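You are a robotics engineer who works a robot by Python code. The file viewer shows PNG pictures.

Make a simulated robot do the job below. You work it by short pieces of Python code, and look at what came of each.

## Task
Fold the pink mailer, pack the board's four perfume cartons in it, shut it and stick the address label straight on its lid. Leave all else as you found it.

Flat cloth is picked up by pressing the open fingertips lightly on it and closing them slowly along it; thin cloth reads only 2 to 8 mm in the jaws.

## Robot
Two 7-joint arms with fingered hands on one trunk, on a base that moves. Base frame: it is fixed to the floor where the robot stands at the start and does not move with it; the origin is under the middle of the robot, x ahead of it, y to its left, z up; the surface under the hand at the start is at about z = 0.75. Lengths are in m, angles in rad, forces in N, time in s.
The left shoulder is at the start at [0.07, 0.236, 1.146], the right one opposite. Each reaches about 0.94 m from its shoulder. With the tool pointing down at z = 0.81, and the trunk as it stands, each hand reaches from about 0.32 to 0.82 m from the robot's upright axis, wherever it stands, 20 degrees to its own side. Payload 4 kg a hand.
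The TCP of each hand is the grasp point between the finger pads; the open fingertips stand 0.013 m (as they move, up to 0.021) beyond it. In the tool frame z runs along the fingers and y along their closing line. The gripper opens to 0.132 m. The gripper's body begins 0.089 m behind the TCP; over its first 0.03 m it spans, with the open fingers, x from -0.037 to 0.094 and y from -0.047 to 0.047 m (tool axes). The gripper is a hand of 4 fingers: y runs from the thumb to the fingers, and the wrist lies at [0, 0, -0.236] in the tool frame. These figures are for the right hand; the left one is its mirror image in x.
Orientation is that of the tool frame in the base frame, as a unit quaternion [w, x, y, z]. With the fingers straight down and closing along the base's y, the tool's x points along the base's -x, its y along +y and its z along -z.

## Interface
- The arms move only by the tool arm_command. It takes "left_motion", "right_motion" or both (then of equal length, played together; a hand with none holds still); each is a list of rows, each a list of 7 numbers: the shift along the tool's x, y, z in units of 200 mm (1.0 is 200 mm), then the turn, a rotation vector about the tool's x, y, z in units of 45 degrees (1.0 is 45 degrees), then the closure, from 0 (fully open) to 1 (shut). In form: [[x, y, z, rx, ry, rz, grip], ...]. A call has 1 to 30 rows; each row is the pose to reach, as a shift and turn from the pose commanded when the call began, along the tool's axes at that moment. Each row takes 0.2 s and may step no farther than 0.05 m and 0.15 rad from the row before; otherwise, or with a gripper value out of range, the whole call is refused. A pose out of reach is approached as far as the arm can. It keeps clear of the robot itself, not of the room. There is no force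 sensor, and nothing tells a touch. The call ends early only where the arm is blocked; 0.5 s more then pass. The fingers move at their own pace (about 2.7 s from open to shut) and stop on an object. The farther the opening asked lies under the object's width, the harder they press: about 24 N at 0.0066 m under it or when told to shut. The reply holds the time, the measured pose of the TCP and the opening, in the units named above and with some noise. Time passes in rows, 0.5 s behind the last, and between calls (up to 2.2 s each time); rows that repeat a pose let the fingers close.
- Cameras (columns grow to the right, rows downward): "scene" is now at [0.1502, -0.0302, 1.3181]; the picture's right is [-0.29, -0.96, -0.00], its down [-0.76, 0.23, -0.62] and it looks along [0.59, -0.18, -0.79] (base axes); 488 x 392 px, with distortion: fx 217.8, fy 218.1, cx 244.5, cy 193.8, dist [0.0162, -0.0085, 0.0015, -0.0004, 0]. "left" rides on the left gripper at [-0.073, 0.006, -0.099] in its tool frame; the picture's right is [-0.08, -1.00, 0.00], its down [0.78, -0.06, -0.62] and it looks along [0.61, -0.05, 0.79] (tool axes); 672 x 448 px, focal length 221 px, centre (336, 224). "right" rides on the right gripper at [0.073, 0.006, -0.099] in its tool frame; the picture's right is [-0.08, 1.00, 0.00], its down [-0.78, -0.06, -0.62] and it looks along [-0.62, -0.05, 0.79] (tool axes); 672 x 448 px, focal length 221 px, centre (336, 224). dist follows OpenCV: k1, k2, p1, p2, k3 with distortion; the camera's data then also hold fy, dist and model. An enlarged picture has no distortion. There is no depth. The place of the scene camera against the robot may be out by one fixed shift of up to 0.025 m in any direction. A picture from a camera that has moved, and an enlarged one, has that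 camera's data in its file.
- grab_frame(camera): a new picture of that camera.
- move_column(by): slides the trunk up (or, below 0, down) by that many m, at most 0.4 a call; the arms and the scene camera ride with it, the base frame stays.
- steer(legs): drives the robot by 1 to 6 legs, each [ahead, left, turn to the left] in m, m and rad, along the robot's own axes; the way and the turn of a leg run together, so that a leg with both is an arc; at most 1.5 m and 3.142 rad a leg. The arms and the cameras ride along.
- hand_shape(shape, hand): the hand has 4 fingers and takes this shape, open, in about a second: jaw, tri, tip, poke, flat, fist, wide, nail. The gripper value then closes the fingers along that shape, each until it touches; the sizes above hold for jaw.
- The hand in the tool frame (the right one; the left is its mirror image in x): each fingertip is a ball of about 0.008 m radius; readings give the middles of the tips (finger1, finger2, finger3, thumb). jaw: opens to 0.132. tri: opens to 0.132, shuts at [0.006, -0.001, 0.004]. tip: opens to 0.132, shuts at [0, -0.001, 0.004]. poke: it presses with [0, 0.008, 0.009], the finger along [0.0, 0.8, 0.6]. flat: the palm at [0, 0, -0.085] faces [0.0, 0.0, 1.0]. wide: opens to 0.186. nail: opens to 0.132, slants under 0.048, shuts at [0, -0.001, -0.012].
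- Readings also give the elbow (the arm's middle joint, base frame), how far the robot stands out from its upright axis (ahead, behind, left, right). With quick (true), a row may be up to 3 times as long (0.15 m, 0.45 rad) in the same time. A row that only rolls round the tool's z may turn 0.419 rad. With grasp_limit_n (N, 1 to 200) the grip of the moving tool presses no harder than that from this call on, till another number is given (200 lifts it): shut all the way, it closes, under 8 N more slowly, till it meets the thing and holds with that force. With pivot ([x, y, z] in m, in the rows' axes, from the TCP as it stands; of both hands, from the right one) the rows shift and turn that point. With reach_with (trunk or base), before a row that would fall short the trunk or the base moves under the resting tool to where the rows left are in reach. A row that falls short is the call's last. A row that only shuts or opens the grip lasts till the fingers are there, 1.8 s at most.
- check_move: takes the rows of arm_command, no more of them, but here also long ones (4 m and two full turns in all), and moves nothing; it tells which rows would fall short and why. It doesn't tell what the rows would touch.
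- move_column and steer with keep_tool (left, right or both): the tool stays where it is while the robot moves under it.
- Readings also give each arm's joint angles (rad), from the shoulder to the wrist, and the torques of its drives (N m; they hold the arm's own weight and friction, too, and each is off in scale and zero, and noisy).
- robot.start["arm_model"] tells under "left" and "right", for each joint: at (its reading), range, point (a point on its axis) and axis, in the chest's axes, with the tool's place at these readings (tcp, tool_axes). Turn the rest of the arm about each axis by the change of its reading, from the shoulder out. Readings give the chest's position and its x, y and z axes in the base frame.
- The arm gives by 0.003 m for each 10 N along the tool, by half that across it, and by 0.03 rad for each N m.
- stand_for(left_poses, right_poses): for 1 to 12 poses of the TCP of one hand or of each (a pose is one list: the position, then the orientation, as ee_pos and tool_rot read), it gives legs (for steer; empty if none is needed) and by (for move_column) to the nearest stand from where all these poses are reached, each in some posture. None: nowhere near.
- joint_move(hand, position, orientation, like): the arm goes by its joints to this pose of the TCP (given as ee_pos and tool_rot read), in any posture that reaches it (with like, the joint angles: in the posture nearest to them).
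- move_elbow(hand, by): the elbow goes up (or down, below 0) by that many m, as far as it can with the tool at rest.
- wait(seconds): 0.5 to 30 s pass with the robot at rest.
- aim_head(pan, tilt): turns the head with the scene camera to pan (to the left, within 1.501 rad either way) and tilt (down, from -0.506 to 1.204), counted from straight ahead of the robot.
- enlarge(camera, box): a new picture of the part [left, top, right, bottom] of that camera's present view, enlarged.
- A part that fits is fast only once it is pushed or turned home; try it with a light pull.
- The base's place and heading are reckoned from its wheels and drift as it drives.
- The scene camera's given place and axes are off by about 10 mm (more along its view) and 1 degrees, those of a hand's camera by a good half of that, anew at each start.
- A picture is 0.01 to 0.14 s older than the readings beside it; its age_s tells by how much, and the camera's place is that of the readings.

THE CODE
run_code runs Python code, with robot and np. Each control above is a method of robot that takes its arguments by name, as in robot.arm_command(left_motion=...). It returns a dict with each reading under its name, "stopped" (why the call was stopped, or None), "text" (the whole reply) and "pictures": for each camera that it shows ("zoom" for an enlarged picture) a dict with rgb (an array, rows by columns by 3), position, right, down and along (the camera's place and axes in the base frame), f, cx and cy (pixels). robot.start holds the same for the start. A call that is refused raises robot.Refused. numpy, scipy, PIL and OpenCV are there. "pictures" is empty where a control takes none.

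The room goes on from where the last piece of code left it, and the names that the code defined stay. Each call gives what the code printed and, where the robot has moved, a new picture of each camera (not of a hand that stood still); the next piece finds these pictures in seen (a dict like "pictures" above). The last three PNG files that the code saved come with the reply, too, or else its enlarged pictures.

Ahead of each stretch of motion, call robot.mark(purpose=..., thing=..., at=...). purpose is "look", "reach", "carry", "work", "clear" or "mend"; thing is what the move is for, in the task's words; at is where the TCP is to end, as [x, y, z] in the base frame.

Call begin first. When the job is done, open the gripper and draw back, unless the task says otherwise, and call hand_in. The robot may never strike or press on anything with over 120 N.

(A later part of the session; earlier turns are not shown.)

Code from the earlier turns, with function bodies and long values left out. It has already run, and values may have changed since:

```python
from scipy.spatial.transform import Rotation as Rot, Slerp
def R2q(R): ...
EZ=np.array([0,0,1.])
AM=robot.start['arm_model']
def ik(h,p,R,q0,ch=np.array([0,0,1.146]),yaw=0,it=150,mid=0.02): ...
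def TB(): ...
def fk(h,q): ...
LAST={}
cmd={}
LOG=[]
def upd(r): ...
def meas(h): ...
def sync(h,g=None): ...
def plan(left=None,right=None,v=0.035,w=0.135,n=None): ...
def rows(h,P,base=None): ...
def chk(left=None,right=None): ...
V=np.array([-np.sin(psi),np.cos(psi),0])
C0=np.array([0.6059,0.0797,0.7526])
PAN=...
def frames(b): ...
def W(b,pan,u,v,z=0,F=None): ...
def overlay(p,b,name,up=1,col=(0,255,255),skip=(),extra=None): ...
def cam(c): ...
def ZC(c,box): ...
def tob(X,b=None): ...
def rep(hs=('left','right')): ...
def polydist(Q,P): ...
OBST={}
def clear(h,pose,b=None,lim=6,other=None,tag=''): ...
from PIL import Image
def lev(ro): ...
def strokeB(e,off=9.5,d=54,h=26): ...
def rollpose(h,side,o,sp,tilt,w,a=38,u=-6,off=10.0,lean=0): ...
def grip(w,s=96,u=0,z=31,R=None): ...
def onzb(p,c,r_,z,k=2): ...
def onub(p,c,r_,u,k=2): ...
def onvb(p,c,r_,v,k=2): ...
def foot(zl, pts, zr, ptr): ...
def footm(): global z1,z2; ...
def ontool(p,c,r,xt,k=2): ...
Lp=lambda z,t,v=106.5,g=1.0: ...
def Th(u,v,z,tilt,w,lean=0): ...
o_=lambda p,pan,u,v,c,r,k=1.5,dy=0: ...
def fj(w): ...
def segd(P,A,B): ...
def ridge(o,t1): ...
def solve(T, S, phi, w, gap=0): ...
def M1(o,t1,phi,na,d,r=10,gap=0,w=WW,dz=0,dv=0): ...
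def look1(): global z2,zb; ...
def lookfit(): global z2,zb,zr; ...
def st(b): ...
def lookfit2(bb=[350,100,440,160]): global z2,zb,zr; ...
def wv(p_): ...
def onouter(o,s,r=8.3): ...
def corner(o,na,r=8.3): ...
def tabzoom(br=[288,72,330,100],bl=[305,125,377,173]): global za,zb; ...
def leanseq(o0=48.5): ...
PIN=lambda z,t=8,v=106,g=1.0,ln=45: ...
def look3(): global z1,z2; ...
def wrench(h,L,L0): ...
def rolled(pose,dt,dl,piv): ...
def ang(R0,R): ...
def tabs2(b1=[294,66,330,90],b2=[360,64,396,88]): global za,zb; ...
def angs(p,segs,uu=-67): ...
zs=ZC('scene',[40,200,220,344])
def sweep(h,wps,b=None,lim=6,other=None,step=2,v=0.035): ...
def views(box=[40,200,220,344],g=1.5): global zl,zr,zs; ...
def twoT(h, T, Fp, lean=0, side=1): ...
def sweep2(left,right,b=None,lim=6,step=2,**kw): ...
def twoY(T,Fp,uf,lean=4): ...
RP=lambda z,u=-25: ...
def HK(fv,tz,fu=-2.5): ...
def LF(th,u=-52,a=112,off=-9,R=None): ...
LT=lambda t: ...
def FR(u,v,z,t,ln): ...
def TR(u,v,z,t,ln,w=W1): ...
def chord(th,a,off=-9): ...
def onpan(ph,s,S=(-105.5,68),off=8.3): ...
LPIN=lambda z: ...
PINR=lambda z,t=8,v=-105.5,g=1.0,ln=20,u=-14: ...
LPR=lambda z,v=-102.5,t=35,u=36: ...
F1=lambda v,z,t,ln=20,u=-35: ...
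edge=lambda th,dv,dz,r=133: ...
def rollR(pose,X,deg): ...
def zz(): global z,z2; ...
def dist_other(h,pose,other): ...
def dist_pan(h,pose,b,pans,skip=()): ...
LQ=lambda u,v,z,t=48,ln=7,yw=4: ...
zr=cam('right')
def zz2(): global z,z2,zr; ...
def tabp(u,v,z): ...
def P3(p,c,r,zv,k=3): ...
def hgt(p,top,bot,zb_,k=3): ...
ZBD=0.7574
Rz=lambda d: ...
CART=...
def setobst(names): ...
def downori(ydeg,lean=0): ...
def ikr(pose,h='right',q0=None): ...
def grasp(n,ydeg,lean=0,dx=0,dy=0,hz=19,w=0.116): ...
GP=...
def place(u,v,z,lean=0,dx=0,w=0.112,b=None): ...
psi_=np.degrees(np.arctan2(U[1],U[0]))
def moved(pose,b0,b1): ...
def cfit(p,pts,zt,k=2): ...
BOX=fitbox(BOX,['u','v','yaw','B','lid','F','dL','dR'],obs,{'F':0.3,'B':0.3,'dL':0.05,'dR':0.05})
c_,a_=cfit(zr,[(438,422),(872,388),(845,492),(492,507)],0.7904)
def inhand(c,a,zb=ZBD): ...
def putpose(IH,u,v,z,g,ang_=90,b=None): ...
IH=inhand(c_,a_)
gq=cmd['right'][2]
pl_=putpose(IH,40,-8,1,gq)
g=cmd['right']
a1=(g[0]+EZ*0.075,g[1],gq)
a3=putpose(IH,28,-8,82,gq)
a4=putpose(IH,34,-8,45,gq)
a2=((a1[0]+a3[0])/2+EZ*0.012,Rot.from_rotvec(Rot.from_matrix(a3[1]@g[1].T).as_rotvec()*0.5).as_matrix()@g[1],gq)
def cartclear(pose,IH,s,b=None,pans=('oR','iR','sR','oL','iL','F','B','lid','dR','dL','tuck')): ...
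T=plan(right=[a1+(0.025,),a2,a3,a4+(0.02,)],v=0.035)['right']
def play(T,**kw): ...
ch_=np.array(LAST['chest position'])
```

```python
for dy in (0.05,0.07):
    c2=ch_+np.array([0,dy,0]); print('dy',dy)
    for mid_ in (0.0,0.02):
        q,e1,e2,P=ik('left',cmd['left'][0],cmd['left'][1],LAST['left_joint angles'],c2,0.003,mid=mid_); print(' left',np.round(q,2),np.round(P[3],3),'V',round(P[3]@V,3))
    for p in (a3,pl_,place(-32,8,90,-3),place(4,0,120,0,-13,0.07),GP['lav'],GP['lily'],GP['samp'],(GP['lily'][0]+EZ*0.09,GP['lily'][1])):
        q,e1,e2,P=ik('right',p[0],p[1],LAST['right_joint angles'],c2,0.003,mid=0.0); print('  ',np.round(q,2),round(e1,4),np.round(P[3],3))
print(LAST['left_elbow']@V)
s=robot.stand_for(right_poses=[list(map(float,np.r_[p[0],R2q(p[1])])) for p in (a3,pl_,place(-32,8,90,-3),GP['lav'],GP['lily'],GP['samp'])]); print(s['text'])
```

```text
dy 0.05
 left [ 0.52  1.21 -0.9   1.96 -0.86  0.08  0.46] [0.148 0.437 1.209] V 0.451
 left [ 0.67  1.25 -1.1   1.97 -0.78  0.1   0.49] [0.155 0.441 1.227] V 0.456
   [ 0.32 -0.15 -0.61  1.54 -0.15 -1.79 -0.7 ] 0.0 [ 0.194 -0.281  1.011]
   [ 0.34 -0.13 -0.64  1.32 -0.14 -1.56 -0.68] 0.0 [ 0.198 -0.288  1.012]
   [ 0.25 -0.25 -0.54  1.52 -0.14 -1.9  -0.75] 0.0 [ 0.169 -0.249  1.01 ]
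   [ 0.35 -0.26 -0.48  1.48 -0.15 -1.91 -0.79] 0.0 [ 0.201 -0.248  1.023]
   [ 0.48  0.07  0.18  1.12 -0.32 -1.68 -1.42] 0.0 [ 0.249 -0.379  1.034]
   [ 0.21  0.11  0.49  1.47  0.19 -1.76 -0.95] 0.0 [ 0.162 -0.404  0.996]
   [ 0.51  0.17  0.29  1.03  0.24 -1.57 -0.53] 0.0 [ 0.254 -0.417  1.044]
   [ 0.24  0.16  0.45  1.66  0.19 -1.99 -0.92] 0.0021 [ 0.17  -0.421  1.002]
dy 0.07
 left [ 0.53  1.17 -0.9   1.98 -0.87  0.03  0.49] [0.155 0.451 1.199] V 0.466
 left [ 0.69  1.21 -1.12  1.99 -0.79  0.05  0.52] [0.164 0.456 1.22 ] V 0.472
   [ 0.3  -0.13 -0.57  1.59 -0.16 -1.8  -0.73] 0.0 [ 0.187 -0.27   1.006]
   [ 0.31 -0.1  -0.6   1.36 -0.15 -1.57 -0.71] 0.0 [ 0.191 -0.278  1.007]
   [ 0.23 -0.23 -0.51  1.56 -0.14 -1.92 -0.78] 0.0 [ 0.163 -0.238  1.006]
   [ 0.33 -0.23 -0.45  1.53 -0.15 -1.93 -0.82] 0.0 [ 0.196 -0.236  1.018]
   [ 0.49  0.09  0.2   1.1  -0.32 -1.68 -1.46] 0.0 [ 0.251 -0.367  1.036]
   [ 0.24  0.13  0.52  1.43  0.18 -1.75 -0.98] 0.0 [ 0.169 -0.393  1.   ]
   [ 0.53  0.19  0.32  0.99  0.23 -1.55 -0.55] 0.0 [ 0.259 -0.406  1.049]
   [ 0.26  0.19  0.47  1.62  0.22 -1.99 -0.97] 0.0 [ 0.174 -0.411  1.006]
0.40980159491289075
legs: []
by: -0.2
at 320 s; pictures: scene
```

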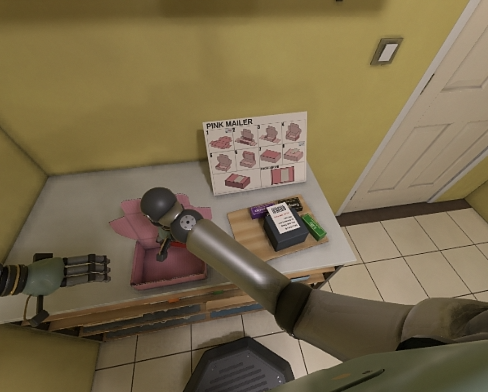

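```python
def family(h,pose,ch,yaw=0.003,q0=None):
    out=[]; rg=np.array(AM[h]['range'])
    Rc=Rot.from_euler('z',yaw).as_matrix(); p=Rc.T@(pose[0]-ch); R=Rc.T@pose[1]
    q,_,_,_=ik(h,pose[0],pose[1],q0 if q0 is not None else LAST[h+'_joint angles'],ch,yaw,mid=0.0)
    for sg in (1,-1):
        qq=q.copy(); nprev=None
        for k in range(60):
            for it in range(4):
                pp,RR,P,A=fk(h,qq); e=np.r_[p-pp,0.3*Rot.from_matrix(R@RR.T).as_rotvec()]
                J=np.vstack([np.cross(A,pp-P).T,0.3*A.T]); qq=qq+J.T@np.linalg.solve(J@J.T+1e-6*np.eye(6),e)
            if np.any(qq<rg[:,0]-0.01) or np.any(qq>rg[:,1]+0.01) or np.linalg.norm(e)>2e-3: break
            out.append((sg*k,qq.copy(),Rc@P[3]+ch))
            n=np.linalg.svd(J)[2][-1]
            n=n*(sg*np.sign(n[4]) if nprev is None else np.sign(n@nprev)); nprev=n; qq=qq+0.06*n
    out.sort(key=lambda x:x[0]); return out
PS={'a3':a3,'front hi':place(-32,8,100,-3),'front':place(-32,8,20,-3),'samp hi':place(4,0,100,0,-13,0.07),'lav':GP['lav'],'lily hi':(GP['lily'][0]+EZ*0.09,GP['lily'][1]),'samp':GP['samp']}
for dy,dz in ((0,0),(0,-0.08),(0,-0.16),(0.05,0),(0.05,-0.08)):
    print('dy,dz',dy,dz)
    for n,p in PS.items():
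        F_=family('right',p,ch_+np.array([0,dy,dz]))
        if not F_: print('  ',n,'none'); continue
        i=int(np.argmax([f[1][1] for f in F_])); print('  ',n,len(F_),np.round(F_[i][1],2),np.round(F_[i][2],3))
```

```text
dy,dz 0 0
   a3 66 [ 0.43 -0.2  -0.85  1.39  0.44 -1.76 -1.04] [ 0.221 -0.31   1.03 ]
   front hi 42 [ 0.48 -0.25 -0.95  1.3   0.91 -1.95 -1.4 ] [ 0.229 -0.288  1.042]
   front 88 [ 1.01 -0.2  -1.47  0.86 -1.37 -0.5   1.09] [ 0.345 -0.3    1.151]
   samp hi 54 [ 0.47 -0.28 -0.77  1.27  0.58 -1.83 -1.23] [ 0.229 -0.284  1.044]
   lav 106 [ 1.07  0.41 -1.28  0.78 -1.35 -0.35  0.29] [ 0.355 -0.51   1.175]
   lily hi 12 [ 0.19  0.13  0.34  1.75  0.24 -2.02 -0.85] [ 0.156 -0.457  0.995]
   samp 120 [ 0.87  0.58 -0.77  0.75 -1.33 -0.63  1.47] [ 0.308 -0.571  1.148]
dy,dz 0 -0.08
   a3 34 [ 0.63 -0.16 -1.01  1.47  0.81 -2.02 -1.25] [ 0.273 -0.319  0.982]
   front hi none
   front 42 [ 0.48 -0.25 -0.95  1.3   0.91 -1.95 -1.4 ] [ 0.229 -0.288  0.962]
   samp hi 13 [ 0.5  -0.29 -0.68  1.44  0.25 -2.02 -0.97] [ 0.239 -0.281  0.971]
   lav 51 [ 0.61  0.17 -0.44  1.18  1.12 -2.02 -2.39] [ 0.283 -0.447  0.981]
   lily hi none
   samp 68 [ 0.66  0.28 -0.28  1.    1.46 -1.96 -1.35] [ 0.291 -0.488  1.   ]
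dy,dz 0 -0.16
   a3 none
   front hi none
   front none
   samp hi none
   lav none
   lily hi none
   samp none
dy,dz 0.05 0
   a3 64 [ 0.47 -0.09 -0.95  1.46  0.89 -1.84 -1.41] [ 0.233 -0.295  1.028]
   front hi 39 [ 0.46 -0.12 -0.96  1.44  0.94 -2.01 -1.44] [ 0.229 -0.283  1.028]
   front 68 [ 0.26 -0.2  -0.67  1.34  0.33 -1.72 -1.1 ] [ 0.172 -0.261  1.008]
   samp hi 52 [ 0.59 -0.15 -1.    1.24  1.28 -2.01 -1.77] [ 0.265 -0.272  1.054]
   lav 103 [ 1.07  0.48 -1.28  0.75 -1.34 -0.31  0.19] [ 0.348 -0.482  1.18 ]
   lily hi 22 [ 0.22  0.24  0.33  1.65  0.47 -2.01 -1.08] [ 0.163 -0.445  1.006]
   samp 120 [ 0.93  0.61 -0.86  0.61 -1.28 -0.52  1.35] [ 0.313 -0.53   1.165]
dy,dz 0.05 -0.08
   a3 24 [ 0.51 -0.07 -0.85  1.64  0.53 -2.02 -1.12] [ 0.248 -0.301  0.956]
   front hi none
   front 39 [ 0.46 -0.12 -0.96  1.44  0.94 -2.01 -1.44] [ 0.229 -0.283  0.948]
   samp hi none
   lav 53 [ 0.62  0.22 -0.37  1.14  1.16 -2.01 -2.52] [ 0.283 -0.416  0.986]
   lily hi none
   samp 69 [ 0.67  0.27 -0.07  0.96  1.31 -1.84 -1.37] [ 0.294 -0.441  1.003]
at 320 s; pictures: none, as the robot has not moved
```

```python
pq=lambda p: list(map(float,np.r_[p[0],R2q(p[1])]))
PS['a4']=a4; PS['pl']=pl_; PS['mid hi']=place(4,0,100,-4); PS['mid']=place(4,0,20,-4); PS['front hi l8']=place(-32,-10,100,6); PS['front l8']=place(-32,-10,20,6)
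for n,p in PS.items():
    s=robot.stand_for(right_poses=[pq(p)]); print(n,s['text'].replace('\n',' '))
for f in family('right',a3,ch_)[::5]: print(f[0],np.round(f[1],2),np.round(f[2],3))
print()
for f in family('right',a3,ch_,q0=[1.19,-0.11,-1.53,1.13,-1.45,-0.51,1.31])[::5]: print(f[0],np.round(f[1],2),np.round(f[2],3))
print()
for f in family('right',cmd['right'],ch_)[::5]: print(f[0],np.round(f[1],2),np.round(f[2],3))
```

```text
a3 legs: [] by: -0.1
front hi legs: [] by: -0.1
front legs: [] by: -0.2
samp hi legs: [] by: -0.1
lav legs: [[0.075, 0.0, 0.0]] by: 0.0
lily hi legs: [] by: 0.0
samp legs: [[0.075, 0.0, 0.0]] by: 0.0
a4 legs: [] by: -0.1
pl legs: [] by: -0.2
mid hi legs: [[0.075, 0.0, 0.0]] by: 0.0
mid legs: [] by: -0.2
front hi l8 legs: [] by: 0.0
front l8 legs: [] by: -0.1
-29 [ 0.49 -0.41 -0.28  1.14 -1.43 -1.86  0.38] [ 0.236 -0.255  1.061]
-24 [ 0.45 -0.37 -0.35  1.22 -1.22 -1.82  0.2 ] [ 0.227 -0.266  1.051]
-19 [ 0.42 -0.33 -0.42  1.29 -1.   -1.8   0.03] [ 0.22  -0.275  1.042]
-14 [ 0.4  -0.3  -0.49  1.34 -0.78 -1.78 -0.15] [ 0.214 -0.285  1.035]
-9 [ 0.39 -0.27 -0.56  1.38 -0.55 -1.77 -0.32] [ 0.21  -0.293  1.03 ]
-4 [ 0.38 -0.24 -0.63  1.4  -0.32 -1.76 -0.49] [ 0.209 -0.3    1.027]
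0 [ 0.39 -0.22 -0.68  1.41 -0.13 -1.76 -0.63] [ 0.21  -0.305  1.026]
5 [ 0.4  -0.21 -0.75  1.41  0.11 -1.76 -0.8 ] [ 0.213 -0.308  1.026]
10 [ 0.42 -0.2  -0.82  1.4   0.34 -1.76 -0.97] [ 0.219 -0.31   1.028]
15 [ 0.45 -0.2  -0.88  1.37  0.58 -1.77 -1.14] [ 0.226 -0.308  1.033]
20 [ 0.48 -0.21 -0.94  1.33  0.81 -1.78 -1.32] [ 0.234 -0.304  1.039]
25 [ 0.52 -0.22 -1.    1.28  1.03 -1.8  -1.49] [ 0.242 -0.298  1.046]
30 [ 0.57 -0.25 -1.04  1.21  1.25 -1.82 -1.67] [ 0.252 -0.29   1.056]
35 [ 0.61 -0.27 -1.09  1.12  1.46 -1.86 -1.85] [ 0.261 -0.28   1.067]

-1 [ 1.17 -0.11 -1.5   1.12 -1.46 -0.55  1.29] [ 0.376 -0.33   1.196]
3 [ 1.26 -0.12 -1.64  1.16 -1.39 -0.41  1.36] [ 0.385 -0.328  1.219]
8 [ 1.37 -0.14 -1.82  1.2  -1.28 -0.25  1.44] [ 0.392 -0.322  1.25 ]
13 [ 1.48 -0.17 -1.99  1.24 -1.16 -0.1   1.54] [ 0.395 -0.312  1.282]
18 [ 1.58 -0.23 -2.15  1.28 -1.03  0.03  1.65] [ 0.393 -0.296  1.312]
23 [ 1.68 -0.29 -2.31  1.32 -0.87  0.14  1.77] [ 0.386 -0.277  1.34 ]
28 [ 1.77 -0.37 -2.46  1.35 -0.71  0.23  1.9 ] [ 0.375 -0.255  1.364]

-28 [ 0.33 -0.41 -0.17  1.38 -1.3  -2.    0.41] [ 0.194 -0.257  1.037]
-23 [ 0.32 -0.34 -0.28  1.44 -1.08 -1.94  0.27] [ 0.191 -0.276  1.027]
-18 [ 0.31 -0.28 -0.37  1.48 -0.86 -1.9   0.13] [ 0.189 -0.293  1.02 ]
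-13 [ 0.31 -0.23 -0.46  1.52 -0.63 -1.87 -0.03] [ 0.189 -0.308  1.015]
-8 [ 0.31 -0.18 -0.55  1.55 -0.39 -1.86 -0.18] [ 0.191 -0.322  1.012]
-3 [ 0.33 -0.14 -0.63  1.56 -0.16 -1.85 -0.34] [ 0.195 -0.333  1.011]
1 [ 0.35 -0.11 -0.7   1.56  0.04 -1.85 -0.46] [ 0.201 -0.341  1.012]
6 [ 0.38 -0.09 -0.79  1.55  0.27 -1.85 -0.62] [ 0.209 -0.348  1.015]
11 [ 0.42 -0.07 -0.87  1.53  0.51 -1.86 -0.78] [ 0.221 -0.353  1.02 ]
16 [ 0.47 -0.06 -0.96  1.5   0.74 -1.88 -0.93] [ 0.234 -0.355  1.026]
21 [ 0.53 -0.05 -1.04  1.46  0.97 -1.92 -1.08] [ 0.248 -0.355  1.035]
26 [ 0.59 -0.05 -1.14  1.41  1.2  -1.97 -1.23] [ 0.265 -0.354  1.047]
at 320 s; pictures: scene
```

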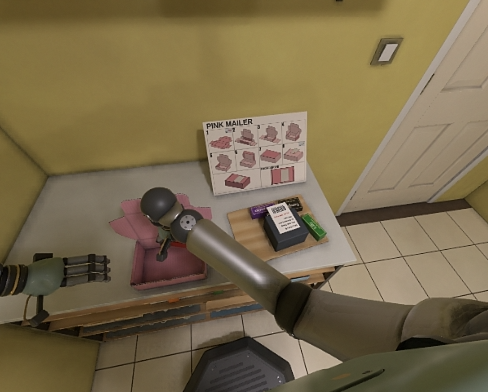

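```python
def track(h,poses,q,ch,yaw,mid=0.0):
    Rc=Rot.from_euler('z',yaw).as_matrix(); rg=np.array(AM[h]['range']); c=rg.mean(1); w=(rg[:,1]-rg[:,0])/2; q=np.array(q,float); out=[]
    for P_ in poses:
        p=Rc.T@(P_[0]-ch); R=Rc.T@P_[1]
        for it in range(6):
            pp,RR,P,A=fk(h,q); e=np.r_[p-pp,0.3*Rot.from_matrix(R@RR.T).as_rotvec()]
            J=np.vstack([np.cross(A,pp-P).T,0.3*A.T])
            Wt=np.ones(7)
            for _ in range(2):
                Jw=J*Wt; Jp=Wt[:,None]*(Jw.T@np.linalg.inv(Jw@Jw.T+1e-5*np.eye(6)))
                dq=Jp@e+(np.eye(7)-Jp@J)@(-mid*((q-c)/w)**3/w)*(it<2)
                bad=((q+dq)<rg[:,0]+0.01)|((q+dq)>rg[:,1]-0.01)
                if not bad.any(): break
                Wt[bad]=1e-3
            q=np.clip(q+dq,rg[:,0]+.01,rg[:,1]-.01)
        pp,RR,P,A=fk(h,q); out.append((q.copy(),np.linalg.norm(p-pp),Rc@P[3]+ch))
    return out
for m_ in (0,0.02,0.05,0.1): print(m_,np.round(track('right',T[:12],[0.1,0.05,-0.32,1.69,-0.23,-1.81,0.5],ch_,0.003,m_)[-1][0],2))
def seqposes(keys):
    old=cmd['right']; out=[]; cur=list(old)
    for k in keys:
        cmd['right']=cur; t=plan(right=[k])['right']; out.append(t); cur=list(k)
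    cmd['right']=old; return out
upz=lambda p,d:(p[0]+EZ*d,p[1],p[2])
KEYS=[('a3',a3),('pl',putpose(IH,40,-18,1,gq)),('up',putpose(IH,36,-18,70,gq)),('lav hi',upz(GP['lav'],0.09)),('lav',GP['lav']),('lav hi',upz(GP['lav'],0.09)),('mid hi',place(4,-10,100,-2)),('mid',place(4,-10,20,-2)),('mid hi',place(4,-10,85,-2)),
 ('lily hi',upz(GP['lily'],0.09)),('lily',GP['lily']),('lily hi',upz(GP['lily'],0.09)),('front hi',place(-32,-2,100,0)),('front',place(-32,-2,20,0)),('front hi',place(-32,-2,85,0)),('samp hi',upz(GP['samp'],0.09)),('samp',GP['samp']),('samp hi',upz(GP['samp'],0.09)),('top hi',place(4,-10,100,0,-13,0.07)),('top',place(4,-10,48,0,-13,0.07))]
SEG=seqposes([k[1] for k in KEYS])
for dy,dth,dz in ((0,0.22,0),(0,0.22,0.05),(0.05,0.15,0),(0.05,0.15,0.04),(0.05,0.25,0.03),(0.12,0,0)):
    c2=ch_+np.array([0,dy,dz]); yw=0.003+dth; q=np.array(LAST['right_joint angles'])
    for s in np.linspace(0,1,8): q=track('right',[cmd['right']],q,ch_+np.array([0,dy,dz])*s,0.003+dth*s)[0][0]
    ql=np.array(LAST['left_joint angles'])
    for s in np.linspace(0,1,8): o=track('left',[cmd['left']],ql,ch_+np.array([0,dy,dz])*s,0.003+dth*s)[0]; ql=o[0]
    line=[]
    for (n,_),seg in zip(KEYS,SEG):
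        o_r=track('right',seg,q,c2,yw); q=o_r[-1][0]; line.append('%s(%.2f %.2f %.2f%s)'%(n,q[1],q[3],q[5],' E%.0f'%(1000*max(x[1] for x in o_r)) if max(x[1] for x in o_r)>0.001 else ''))
    print((dy,dth,dz),'leftV %.3f'%(o[2]@V),' '.join(line))
```

```text
0 [ 0.31 -0.16 -0.58  1.56 -0.31 -1.85 -0.24]
0.02 [-0.39 -0.38 -0.53  2.5   1.36 -1.05  2.99]
0.05 [ 0.31 -0.17 -0.56  1.56 -0.35 -1.86 -0.22]
0.1 [ 2.57  2.56 -2.46  2.28 -1.2  -0.6  -0.68]
(0, 0.22, 0) leftV 0.384 a3(-0.07 1.62 -1.83) pl(-0.04 1.44 -1.61) up(-0.06 1.61 -1.79) lav hi(0.12 1.58 -2.00) lav(0.10 1.38 -1.76) lav hi(0.06 1.62 -1.96 E16) mid hi(-0.17 1.58 -1.93 E50) mid(-0.15 1.40 -1.71) mid hi(-0.17 1.55 -1.89) lily hi(0.14 1.94 -1.99 E91) lily(0.04 1.68 -1.79 E1) lily hi(1.70 1.82 -0.02 E777) front hi(2.56 2.16 -0.03 E152) front(2.56 2.37 -0.44 E310) front hi(2.56 2.34 -0.37 E263) samp hi(2.38 1.52 0.36 E174) samp(2.56 1.55 0.45 E230) samp hi(2.54 1.53 0.40 E392) top hi(2.56 2.07 0.02 E147) top(2.56 2.13 -0.10 E199)
(0, 0.22, 0.05) leftV 0.373 a3(-0.05 1.52 -1.69) pl(-0.04 1.29 -1.47) up(-0.04 1.50 -1.66) lav hi(0.05 1.47 -1.88) lav(0.10 1.22 -1.62) lav hi(0.05 1.47 -1.88) mid hi(-0.17 1.47 -1.80) mid(-0.14 1.25 -1.57) mid hi(-0.16 1.44 -1.76) lily hi(0.06 1.77 -1.90) lily(0.03 1.55 -1.66) lily hi(0.06 1.77 -1.90) front hi(-0.14 1.57 -1.80) front(-0.11 1.35 -1.57) front hi(-0.13 1.53 -1.76) samp hi(0.20 1.43 -1.78) samp(0.17 1.17 -1.52) samp hi(0.20 1.43 -1.78) top hi(-0.15 1.46 -1.77) top(-0.13 1.32 -1.62)
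(0.05, 0.15, 0) leftV 0.432 a3(-0.06 1.68 -1.83) pl(-0.02 1.49 -1.61) up(-0.05 1.66 -1.80) lav hi(0.08 1.49 -1.98) lav(0.11 1.29 -1.74) lav hi(0.07 1.49 -1.98) mid hi(-0.14 1.63 -1.94 E4) mid(-0.12 1.45 -1.73) mid hi(-0.13 1.60 -1.90) lily hi(0.16 1.77 -1.99 E54) lily(0.12 1.55 -1.78) lily hi(0.08 1.78 -1.98 E17) front hi(-0.14 1.73 -1.94 E103) front(-0.10 1.56 -1.73) front hi(-0.13 1.70 -1.90) samp hi(0.27 1.40 -1.87) samp(0.22 1.18 -1.62) samp hi(0.27 1.40 -1.87) top hi(-0.16 1.62 -1.91) top(-0.13 1.51 -1.78)
(0.05, 0.15, 0.04) leftV 0.424 a3(-0.04 1.60 -1.73) pl(-0.01 1.38 -1.50) up(-0.03 1.57 -1.69) lav hi(0.08 1.41 -1.88) lav(0.13 1.16 -1.62) lav hi(0.08 1.40 -1.88) mid hi(-0.16 1.55 -1.84) mid(-0.12 1.34 -1.62) mid hi(-0.15 1.51 -1.80) lily hi(0.13 1.67 -1.91) lily(0.10 1.45 -1.66) lily hi(0.13 1.67 -1.91) front hi(-0.13 1.65 -1.84) front(-0.09 1.44 -1.62) front hi(-0.12 1.61 -1.80) samp hi(0.24 1.32 -1.76) samp(0.22 1.05 -1.50) samp hi(0.24 1.32 -1.76) top hi(-0.14 1.53 -1.81) top(-0.12 1.40 -1.67)
(0.05, 0.25, 0.03) leftV 0.411 a3(0.01 1.71 -1.77) pl(0.04 1.50 -1.55) up(0.02 1.68 -1.74) lav hi(0.10 1.51 -1.93) lav(0.14 1.29 -1.68) lav hi(0.10 1.51 -1.93) mid hi(-0.11 1.66 -1.89) mid(-0.08 1.46 -1.67) mid hi(-0.11 1.63 -1.85) lily hi(0.15 1.73 -1.95) lily(0.10 1.52 -1.70) lily hi(0.15 1.73 -1.95) front hi(-0.09 1.75 -1.88) front(-0.05 1.56 -1.66) front hi(-0.08 1.72 -1.84) samp hi(0.27 1.40 -1.81) samp(0.24 1.16 -1.56) samp hi(0.28 1.40 -1.81) top hi(-0.10 1.65 -1.86) top(-0.08 1.52 -1.72)
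(0.12, 0, 0) leftV 0.499 a3(-0.08 1.68 -1.82) pl(-0.03 1.49 -1.59) up(-0.07 1.66 -1.78) lav hi(0.10 1.28 -1.91) lav(0.14 1.05 -1.66) lav hi(0.10 1.28 -1.91) mid hi(-0.18 1.62 -1.95) mid(-0.14 1.44 -1.73) mid hi(-0.18 1.59 -1.91) lily hi(0.23 1.51 -1.95) lily(0.20 1.31 -1.71) lily hi(0.23 1.51 -1.95) front hi(-0.15 1.74 -1.95 E12) front(-0.10 1.57 -1.73) front hi(-0.14 1.72 -1.91) samp hi(0.28 1.12 -1.76) samp(0.26 0.85 -1.50) samp hi(0.28 1.12 -1.76) top hi(-0.17 1.61 -1.91) top(-0.14 1.50 -1.78)
at 320 s; pictures: none, as the robot has not moved
```

```python
def jline(h,q0,q1,ch,yaw=0.003,n=11):
    Rc=Rot.from_euler('z',yaw).as_matrix(); out=[]
    for s in np.linspace(0,1,n):
        pp,RR,P,A=fk(h,np.array(q0)*(1-s)+np.array(q1)*s); out.append((Rc@pp+ch,Rc@RR,cmd[h][2]))
    return out
for dz in (0,-0.06,-0.12,-0.2):
    c2=ch_+np.array([0,0,dz])
    for qs in ([1.3,-0.11,-1.7,1.17,-1.36,-0.36,1.4],):
        q=ik('right',a3[0],a3[1],qs,ch_,0.003,mid=0.0)[0]
        for s in np.linspace(0,1,8): q=track('right',[a3],q,ch_+np.array([0,0,dz])*s,0.003)[0][0]
        line=[]
        for (n,_),seg in list(zip(KEYS,SEG))[1:]:
            o_r=track('right',seg,q,c2,0.003); q=o_r[-1][0]; line.append('%s(%.1f %.2f %.2f %.2f %.2f %.1f%s)'%(n,q[0],q[1],q[3],q[4],q[5],q[6],' E%.0f'%(1000*max(x[1] for x in o_r)) if max(x[1] for x in o_r)>0.001 else ''))
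        print(dz,' '.join(line))
q1=ik('right',a3[0],a3[1],[1.3,-0.11,-1.7,1.17,-1.36,-0.36,1.4],ch_,0.003,mid=0.0)[0]
for p in jline('right',LAST['right_joint angles'],q1,ch_): clear('right',p,BOX,10,tag=str(np.round(p[1][:,2],2))+str(cartclear(p,IH,CART['rose']['s'])))
```

```text
0 pl(1.2 -0.15 0.97 -1.17 -0.36 1.2) up(1.3 -0.10 1.16 -1.33 -0.36 1.3) lav hi(1.4 0.53 1.12 -1.34 0.01 0.6) lav(1.3 0.42 0.89 -1.18 0.03 0.5) lav hi(1.4 0.53 1.12 -1.34 0.01 0.6) mid hi(1.3 -0.12 1.08 -1.39 -0.17 1.3) mid(1.2 -0.19 0.87 -1.23 -0.18 1.2) mid hi(1.3 -0.13 1.05 -1.36 -0.18 1.3) lily hi(1.2 1.13 1.62 -1.30 -0.13 1.8) lily(1.0 1.03 1.43 -1.10 -0.15 1.6) lily hi(1.2 1.13 1.61 -1.30 -0.13 1.8) front hi(1.3 -0.11 1.23 -1.41 -0.27 1.4) front(1.1 -0.16 1.04 -1.25 -0.29 1.3) front hi(1.2 -0.12 1.20 -1.39 -0.28 1.4) samp hi(1.2 0.77 1.08 -1.36 -0.15 1.9) samp(1.1 0.65 0.85 -1.18 -0.12 1.8) samp hi(1.2 0.77 1.08 -1.36 -0.15 1.9) top hi(1.3 -0.12 1.06 -1.38 -0.21 1.3) top(1.2 -0.16 0.94 -1.28 -0.22 1.2)
-0.06 pl(1.3 -0.11 1.13 -1.29 -0.33 1.3) up(1.4 -0.08 1.26 -1.43 -0.30 1.4) lav hi(1.5 0.57 1.21 -1.45 0.02 0.7) lav(1.3 0.50 1.05 -1.30 -0.01 0.6) lav hi(1.5 0.57 1.21 -1.46 0.02 0.7) mid hi(1.4 -0.10 1.20 -1.45 -0.08 1.4) mid(1.3 -0.14 1.05 -1.31 -0.13 1.3) mid hi(1.4 -0.10 1.18 -1.43 -0.10 1.4) lily hi(1.4 1.18 1.70 -1.40 -0.05 1.8) lily(1.2 1.11 1.57 -1.19 -0.11 1.7) lily hi(1.4 1.18 1.70 -1.40 -0.05 1.8) front hi(1.4 -0.10 1.36 -1.43 -0.11 1.6) front(1.3 -0.14 1.22 -1.29 -0.17 1.5) front hi(1.4 -0.11 1.34 -1.40 -0.12 1.6) samp hi(1.4 0.81 1.20 -1.41 -0.04 2.0) samp(1.3 0.74 1.05 -1.23 -0.05 1.9) samp hi(1.4 0.81 1.20 -1.41 -0.04 2.0) top hi(1.5 -0.10 1.20 -1.40 -0.06 1.4) top(1.4 -0.13 1.11 -1.31 -0.09 1.4)
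-0.12 pl(1.5 -0.10 1.27 -1.31 -0.18 1.5) up(1.6 -0.07 1.37 -1.43 -0.12 1.5) lav hi(1.7 0.58 1.30 -1.45 0.18 0.7) lav(1.5 0.54 1.21 -1.30 0.12 0.7) lav hi(1.7 0.58 1.30 -1.45 0.18 0.7) mid hi(1.6 -0.09 1.30 -1.45 0.08 1.5) mid(1.5 -0.12 1.20 -1.33 0.00 1.4) mid hi(1.6 -0.09 1.28 -1.43 0.06 1.5) lily hi(1.6 1.20 1.77 -1.46 0.06 1.9) lily(1.5 1.15 1.68 -1.24 -0.02 1.8) lily hi(1.6 1.20 1.77 -1.46 0.06 1.9) front hi(1.6 -0.10 1.46 -1.40 0.07 1.7) front(1.5 -0.13 1.36 -1.29 -0.02 1.6) front hi(1.6 -0.10 1.44 -1.38 0.05 1.7) samp hi(1.6 0.83 1.28 -1.44 0.08 2.1) samp(1.5 0.79 1.19 -1.27 0.04 2.0) samp hi(1.6 0.83 1.28 -1.44 0.08 2.1) top hi(1.6 -0.10 1.30 -1.38 0.12 1.5) top(1.5 -0.11 1.25 -1.31 0.06 1.5)
-0.2 pl(1.7 -0.09 1.39 -1.33 0.00 1.6) up(1.8 -0.07 1.44 -1.43 0.09 1.6) lav hi(1.9 0.55 1.35 -1.45 0.38 0.8) lav(1.8 0.55 1.33 -1.31 0.28 0.8) lav hi(1.9 0.55 1.35 -1.45 0.38 0.8) mid hi(1.8 -0.08 1.37 -1.42 0.31 1.6) mid(1.7 -0.10 1.34 -1.32 0.21 1.6) mid hi(1.8 -0.09 1.37 -1.40 0.29 1.6) lily hi(2.1 1.15 1.82 -1.46 0.26 1.9) lily(2.0 1.14 1.80 -1.25 0.15 1.9) lily hi(2.1 1.14 1.82 -1.46 0.26 1.9) front hi(2.0 -0.12 1.56 -1.19 0.40 1.8) front(1.8 -0.15 1.53 -1.11 0.28 1.8) front hi(1.9 -0.12 1.56 -1.18 0.37 1.8) samp hi(2.0 0.78 1.36 -1.36 0.35 2.2) samp(1.8 0.77 1.35 -1.20 0.27 2.2) samp hi(2.0 0.78 1.36 -1.36 0.35 2.2) top hi(2.0 -0.12 1.42 -1.19 0.45 1.7) top(1.9 -0.14 1.40 -1.13 0.37 1.7)
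[ 0.13 -0.07 -0.99](23.0, 'lid') [19, -59, 115] 
[ 0.32 -0.02 -0.95](-0.6, 'lid') [53, -8, 140] f2T-lid:8 f3d-lid:-9 f3m-tuck:3
[ 0.47  0.07 -0.88](-0.4, 'lid') [70, 45, 164] f2T-lid:-2 f3d-lid:-5 f3m-tuck:-7 f2T-dL:-2 f3d-dL:-1
[ 0.55  0.18 -0.82](0.6, 'lid') [71, 94, 181] thT-lid:4
[ 0.56  0.29 -0.78](-0.7, 'lid') [60, 133, 188] thT-lid:9
[ 0.52  0.37 -0.77](2.9, 'dL') [42, 157, 182] 
[ 0.45  0.4  -0.8 ](18.1, 'dL') [24, 162, 166] 
[ 0.37  0.38 -0.85](30.2, 'dL') [11, 147, 144] 
[ 0.29  0.29 -0.91](26.9, 'iL') [6, 112, 122] 
[ 0.21  0.15 -0.97](24.3, 'iL') [10, 60, 108] 
[ 0.14 -0.02 -0.99](32.5, 'lid') [23, -5, 107]
at 320 s; pictures: none, as the robot has not moved
```

```python
for zv in (0.15,0.25,0.35):
    print(zv,[np.round(P3(zs,c,r,zv,2)[:2]-np.array([-0.0098,-0.1666]),3).tolist() for c,r in ((408,782),(470,672),(638,617),(803,715))])
print('furniture foot',[np.round(P3(zs,c,r,0.0,2)[:2]-np.array([-0.0098,-0.1666]),3).tolist() for c,r in ((45,642),(300,590),(600,533))])
print('table edge',[np.round(tabp(-201.5,v,0)[:2]-np.array([-0.0098,-0.1666]),3).tolist() for v in (0,-200,-400)])
for dy,dth,dz in ((0.06,0.25,0.0),(0.06,0.25,0.04),(0.09,0.2,0.03),(0.08,0.3,0.04)):
    c2=ch_+np.array([0,dy,dz]); yw=0.003+dth; q=np.array(LAST['right_joint angles'])
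    for s in np.linspace(0,1,8): q=track('right',[cmd['right']],q,ch_+np.array([0,dy,dz])*s,0.003+dth*s)[0][0]
    ql=np.array(LAST['left_joint angles'])
    for s in np.linspace(0,1,8): o=track('left',[cmd['left']],ql,ch_+np.array([0,dy,dz])*s,0.003+dth*s)[0]; ql=o[0]
    line=[]
    for (n,_),seg in zip(KEYS,SEG):
        o_r=track('right',seg,q,c2,yw); q=o_r[-1][0]; line.append('%s(%.2f %.2f %.2f%s)'%(n,q[1],q[4],min(x[0][5] for x in o_r),' E%.0f'%(1000*max(x[1] for x in o_r)) if max(x[1] for x in o_r)>0.001 else ''))
    print((dy,dth,dz),'leftV %.3f'%(o[2]@V),np.round(ql,2),' '.join(line))
```

```text
0.15 [[0.185, 0.195], [0.268, 0.109], [0.265, -0.106], [0.115, -0.268]]
0.25 [[0.183, 0.178], [0.259, 0.098], [0.257, -0.101], [0.118, -0.251]]
0.35 [[0.18, 0.161], [0.251, 0.087], [0.249, -0.096], [0.121, -0.234]]
furniture foot [[0.475, 0.682], [0.442, 0.341], [0.394, -0.089]]
table edge [[0.416, 0.269], [0.393, 0.071], [0.37, -0.128]]
(0.06, 0.25, 0.0) leftV 0.424 [ 0.77  0.81 -1.    1.75 -1.12  0.    0.38] a3(0.01 -0.07 -1.90) pl(0.04 -0.07 -1.82) up(0.02 -0.08 -1.82) lav hi(0.17 0.02 -1.99) lav(0.15 0.02 -1.96) lav hi(0.17 0.02 -1.99) mid hi(-0.06 0.09 -2.00 E25) mid(-0.06 0.09 -1.94) mid hi(-0.06 0.09 -1.93) lily hi(0.17 0.27 -2.00 E69) lily(0.14 0.27 -1.99) lily hi(0.16 0.23 -1.99 E22) front hi(-0.05 0.00 -1.99 E126) front(-0.03 0.00 -1.93) front hi(-0.05 0.00 -1.92) samp hi(0.33 0.38 -1.97) samp(0.26 0.36 -1.85) samp hi(0.33 0.39 -1.89) top hi(-0.07 0.01 -1.98) top(-0.06 0.01 -1.87)
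(0.06, 0.25, 0.04) leftV 0.416 [ 0.72  0.78 -1.04  1.67 -1.06 -0.01  0.29] a3(0.02 -0.09 -1.79) pl(0.05 -0.09 -1.71) up(0.03 -0.10 -1.71) lav hi(0.11 -0.28 -1.90) lav(0.15 -0.27 -1.86) lav hi(0.11 -0.29 -1.90) mid hi(-0.11 -0.14 -1.92) mid(-0.08 -0.14 -1.83) mid hi(-0.10 -0.15 -1.82) lily hi(0.15 0.16 -1.93) lily(0.11 0.15 -1.88) lily hi(0.15 0.16 -1.92) front hi(-0.08 -0.17 -1.93) front(-0.04 -0.17 -1.82) front hi(-0.07 -0.18 -1.82) samp hi(0.28 0.21 -1.86) samp(0.25 0.19 -1.74) samp hi(0.28 0.22 -1.78) top hi(-0.09 -0.17 -1.86) top(-0.07 -0.17 -1.77)
(0.09, 0.2, 0.03) leftV 0.446 [ 0.69  0.81 -1.02  1.76 -1.03 -0.06  0.38] a3(0.02 -0.10 -1.82) pl(0.05 -0.10 -1.73) up(0.02 -0.11 -1.74) lav hi(0.13 -0.28 -1.90) lav(0.17 -0.27 -1.86) lav hi(0.13 -0.29 -1.90) mid hi(-0.11 -0.15 -1.94) mid(-0.07 -0.15 -1.86) mid hi(-0.10 -0.16 -1.86) lily hi(0.20 0.14 -1.95) lily(0.16 0.14 -1.89) lily hi(0.20 0.15 -1.93) front hi(-0.08 -0.18 -1.95) front(-0.04 -0.18 -1.85) front hi(-0.07 -0.19 -1.85) samp hi(0.31 0.20 -1.88) samp(0.29 0.19 -1.73) samp hi(0.31 0.21 -1.77) top hi(-0.10 -0.18 -1.89) top(-0.07 -0.18 -1.80)
(0.08, 0.3, 0.04) leftV 0.421 [ 0.76  0.68 -1.07  1.64 -1.08 -0.05  0.3 ] a3(0.06 -0.07 -1.80) pl(0.08 -0.07 -1.72) up(0.06 -0.08 -1.72) lav hi(0.14 -0.25 -1.90) lav(0.18 -0.24 -1.86) lav hi(0.14 -0.25 -1.90) mid hi(-0.08 -0.12 -1.93) mid(-0.05 -0.12 -1.84) mid hi(-0.07 -0.13 -1.84) lily hi(0.19 0.18 -1.93) lily(0.15 0.18 -1.87) lily hi(0.19 0.19 -1.91) front hi(-0.05 -0.16 -1.93) front(-0.02 -0.16 -1.83) front hi(-0.05 -0.16 -1.83) samp hi(0.32 0.23 -1.86) samp(0.29 0.21 -1.73) samp hi(0.32 0.24 -1.77) top hi(-0.06 -0.16 -1.87) top(-0.04 -0.15 -1.78)
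at 320 s; pictures: none, as the robot has not moved
```

```python
robot.mark(purpose='carry',thing='Rose perfume carton',at=list(map(float,pl_[0])))
r=upd(robot.steer(legs=[[0.0,0.06,0.25]],keep_tool='both')); print(r['stopped']); 
r=upd(robot.move_column(by=0.04,keep_tool='both')); print(r['text'])
LOG.append({k_:v_ for k_,v_ in r.items() if k_!='pictures'})
rep()
zs=ZC('scene',[150,175,390,368]); Image.fromarray(np.clip(zs['rgb']*1.4,0,255).astype(np.uint8)).resize((976,784),Image.LANCZOS).save('s0.png')
zr=cam('right'); zl=cam('left'); overlay(zr,BOX,'r.png',2); overlay(zl,BOX,'l.png',2); _=overlay(zs,BOX,'s.png',2)
```

```text
None
time: 324.8
left_ee_pos: [0.4339, 0.1028, 0.9012]
left_tool_rot: [0.327, 0.94, -0.009, 0.096]
left_grip_width: 0.0307
left_shape: wide
left_fingertips: [[-0.0226, 0.0231, 0.0047], [-0.0001, 0.0232, 0.0052], [0.0226, 0.0238, 0.0048], [-0.0004, -0.0248, 0.0025]]
left_joint angles: [0.738, 0.773, -1.031, 1.653, -1.07, -0.002, 0.29]
left_joint torques: [19.12, 6.94, 10.28, 5.35, 0.67, 0.56, 0.26]
left_elbow: [0.1162, 0.3992, 1.1786]
right_ee_pos: [0.4913, -0.1191, 0.8638]
right_tool_rot: [0.066, 0.203, 0.977, -0.023]
right_grip_width: 0.0888
right_shape: wide
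right_fingertips: [[0.0234, 0.0513, 0.005], [-0.0003, 0.0541, 0.0056], [-0.0233, 0.0487, 0.0046], [0.0002, -0.0602, 0.0028]]
right_joint angles: [0.122, 0.096, -0.393, 1.799, 0.014, -1.819, -0.527]
right_joint torques: [11.34, -1.65, 1.16, 8.25, 0.03, -0.05, -0.1]
right_elbow: [0.1853, -0.319, 1.0239]
trunk travel left (down, up): [-0.844, 0.096]
robot x, y, heading: [-0.0196, -0.1084, 0.26]
stands out: [0.557, 0.288, 0.543, 0.32]
chest position: [-0.0138, -0.108, 1.3644]
chest axes: [[0.966, 0.2585, -0.0031], [-0.2585, 0.966, -0.0007], [0.0028, 0.0015, 1.0]]
head pan, tilt: [-0.29, 0.904]
left t=324.8 tcp(box) [-60.4 157.7 148.6] err [-3.5  3.4 -1.4] rot [0.18 0.28 0.62] w 0.0307 elb [0.116 0.399 1.179] q [ 0.74  0.77 -1.03  1.65 -1.07 -0.    0.29]
   tool [[-22.6, 23.1, 4.7], [-0.1, 23.2, 5.2], [22.6, 23.8, 4.8], [-0.4, -24.8, 2.5]]
   box [[-81.2, 133.4, 154.9], [-59.2, 136.3, 158.8], [-37.3, 139.4, 163.7], [-60.2, 175.8, 131.4]] tq [19.12, 6.94, 10.28, 5.35, 0.67, 0.56, 0.26]
right t=324.8 tcp(box) [ 19.3 -57.2 111.2] err [-0.4  4.  -0.2] rot [-0.64  0.47  1.37] w 0.0888 elb [ 0.185 -0.319  1.024] q [ 0.12  0.1  -0.39  1.8   0.01 -1.82 -0.53]
   tool [[23.4, 51.3, 5.0], [-0.3, 54.1, 5.6], [-23.3, 48.7, 4.6], [0.2, -60.2, 2.8]]
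   box [[13.4, -1.6, 102.1], [36.7, -6.1, 104.7], [56.7, -18.0, 109.0], [1.1, -114.6, 109.5]] tq [11.34, -1.65, 1.16, 8.25, 0.03, -0.05, -0.1]
at 325 s; pictures: scene, right, left, r.png, l.png, s.png
```

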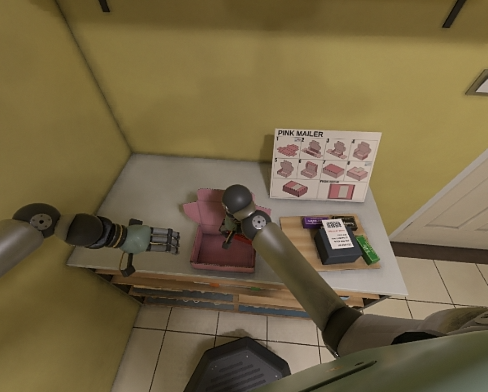

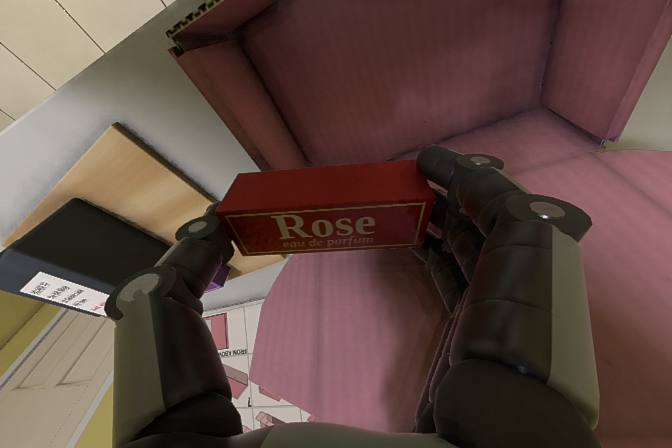

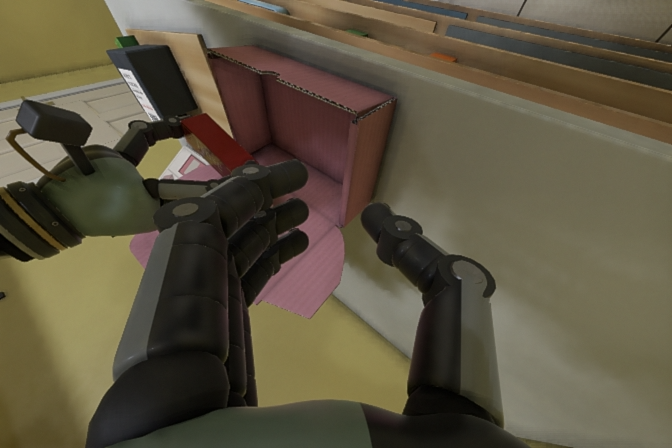

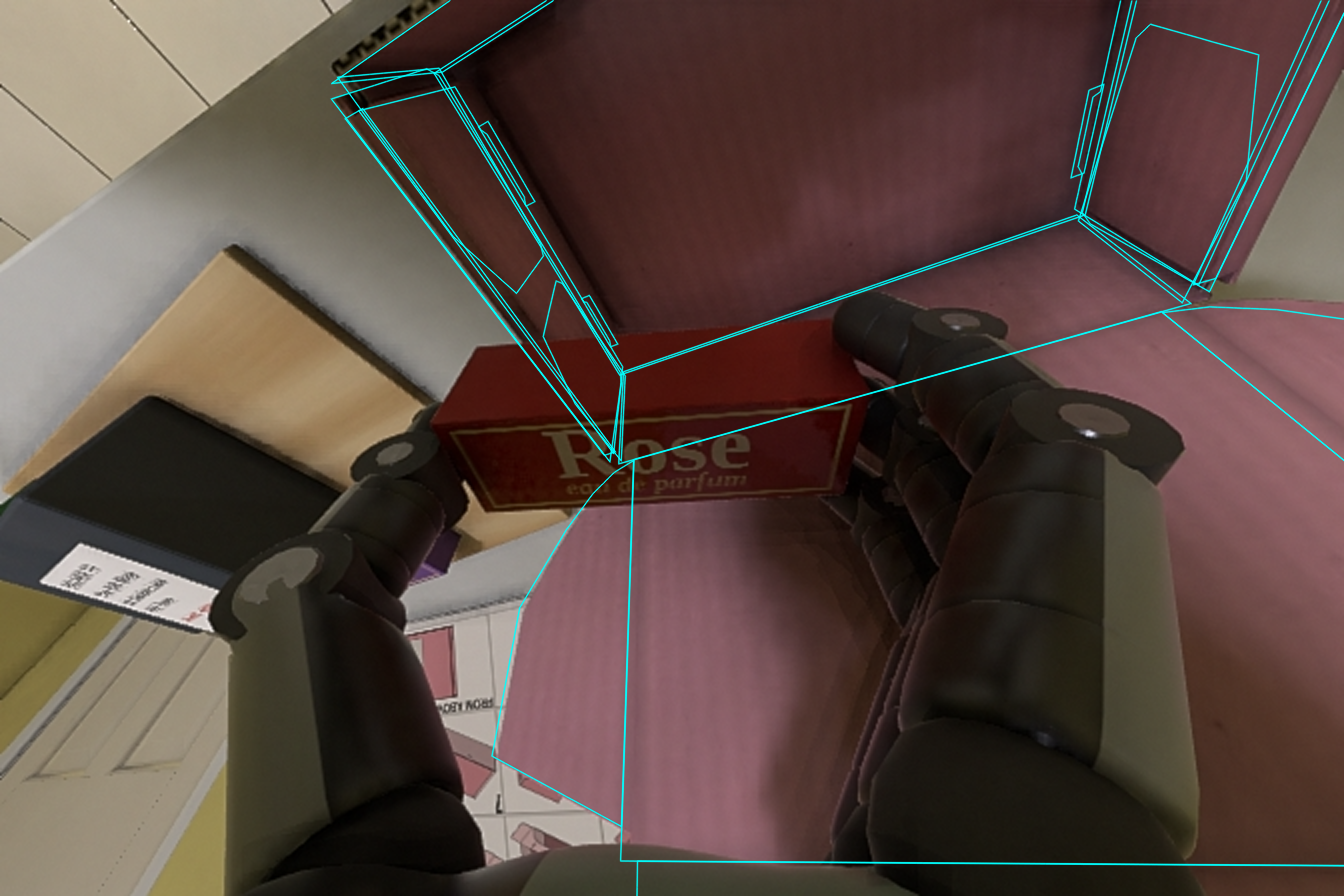

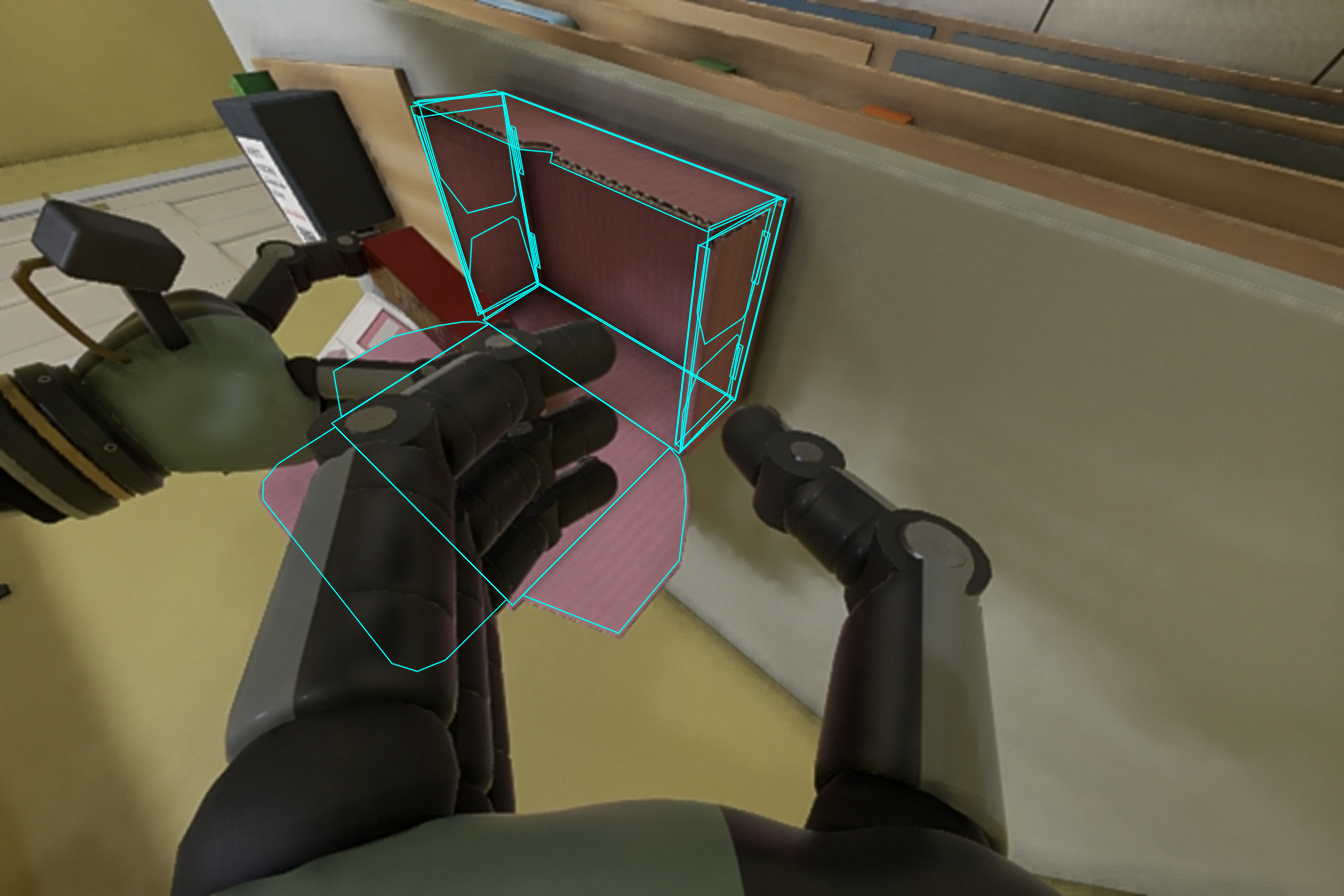

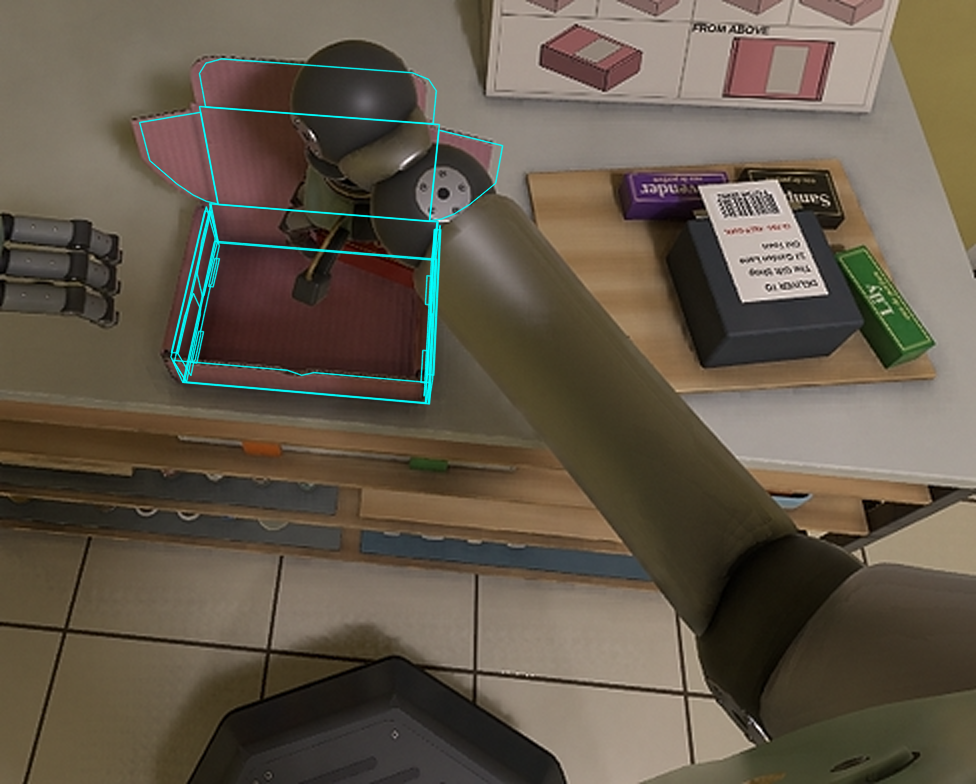

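```python
sync('right'); sync('left')
z=ZC('right',[150,10,390,170]); Image.fromarray(np.clip(z['rgb']*2.2,0,255).astype(np.uint8)).resize((1344,896),Image.LANCZOS).save('z.png')
z2=ZC('left',[185,35,380,165]); Image.fromarray(np.clip(z2['rgb']*2.2,0,255).astype(np.uint8)).resize((1344,896),Image.LANCZOS).save('z2.png')
Image.fromarray(np.clip(zr['rgb']*1.8,0,255).astype(np.uint8)).resize((1344,896),Image.LANCZOS).save('r.png')
```

```text
at 325 s; pictures: z.png, z2.png, r.png
```

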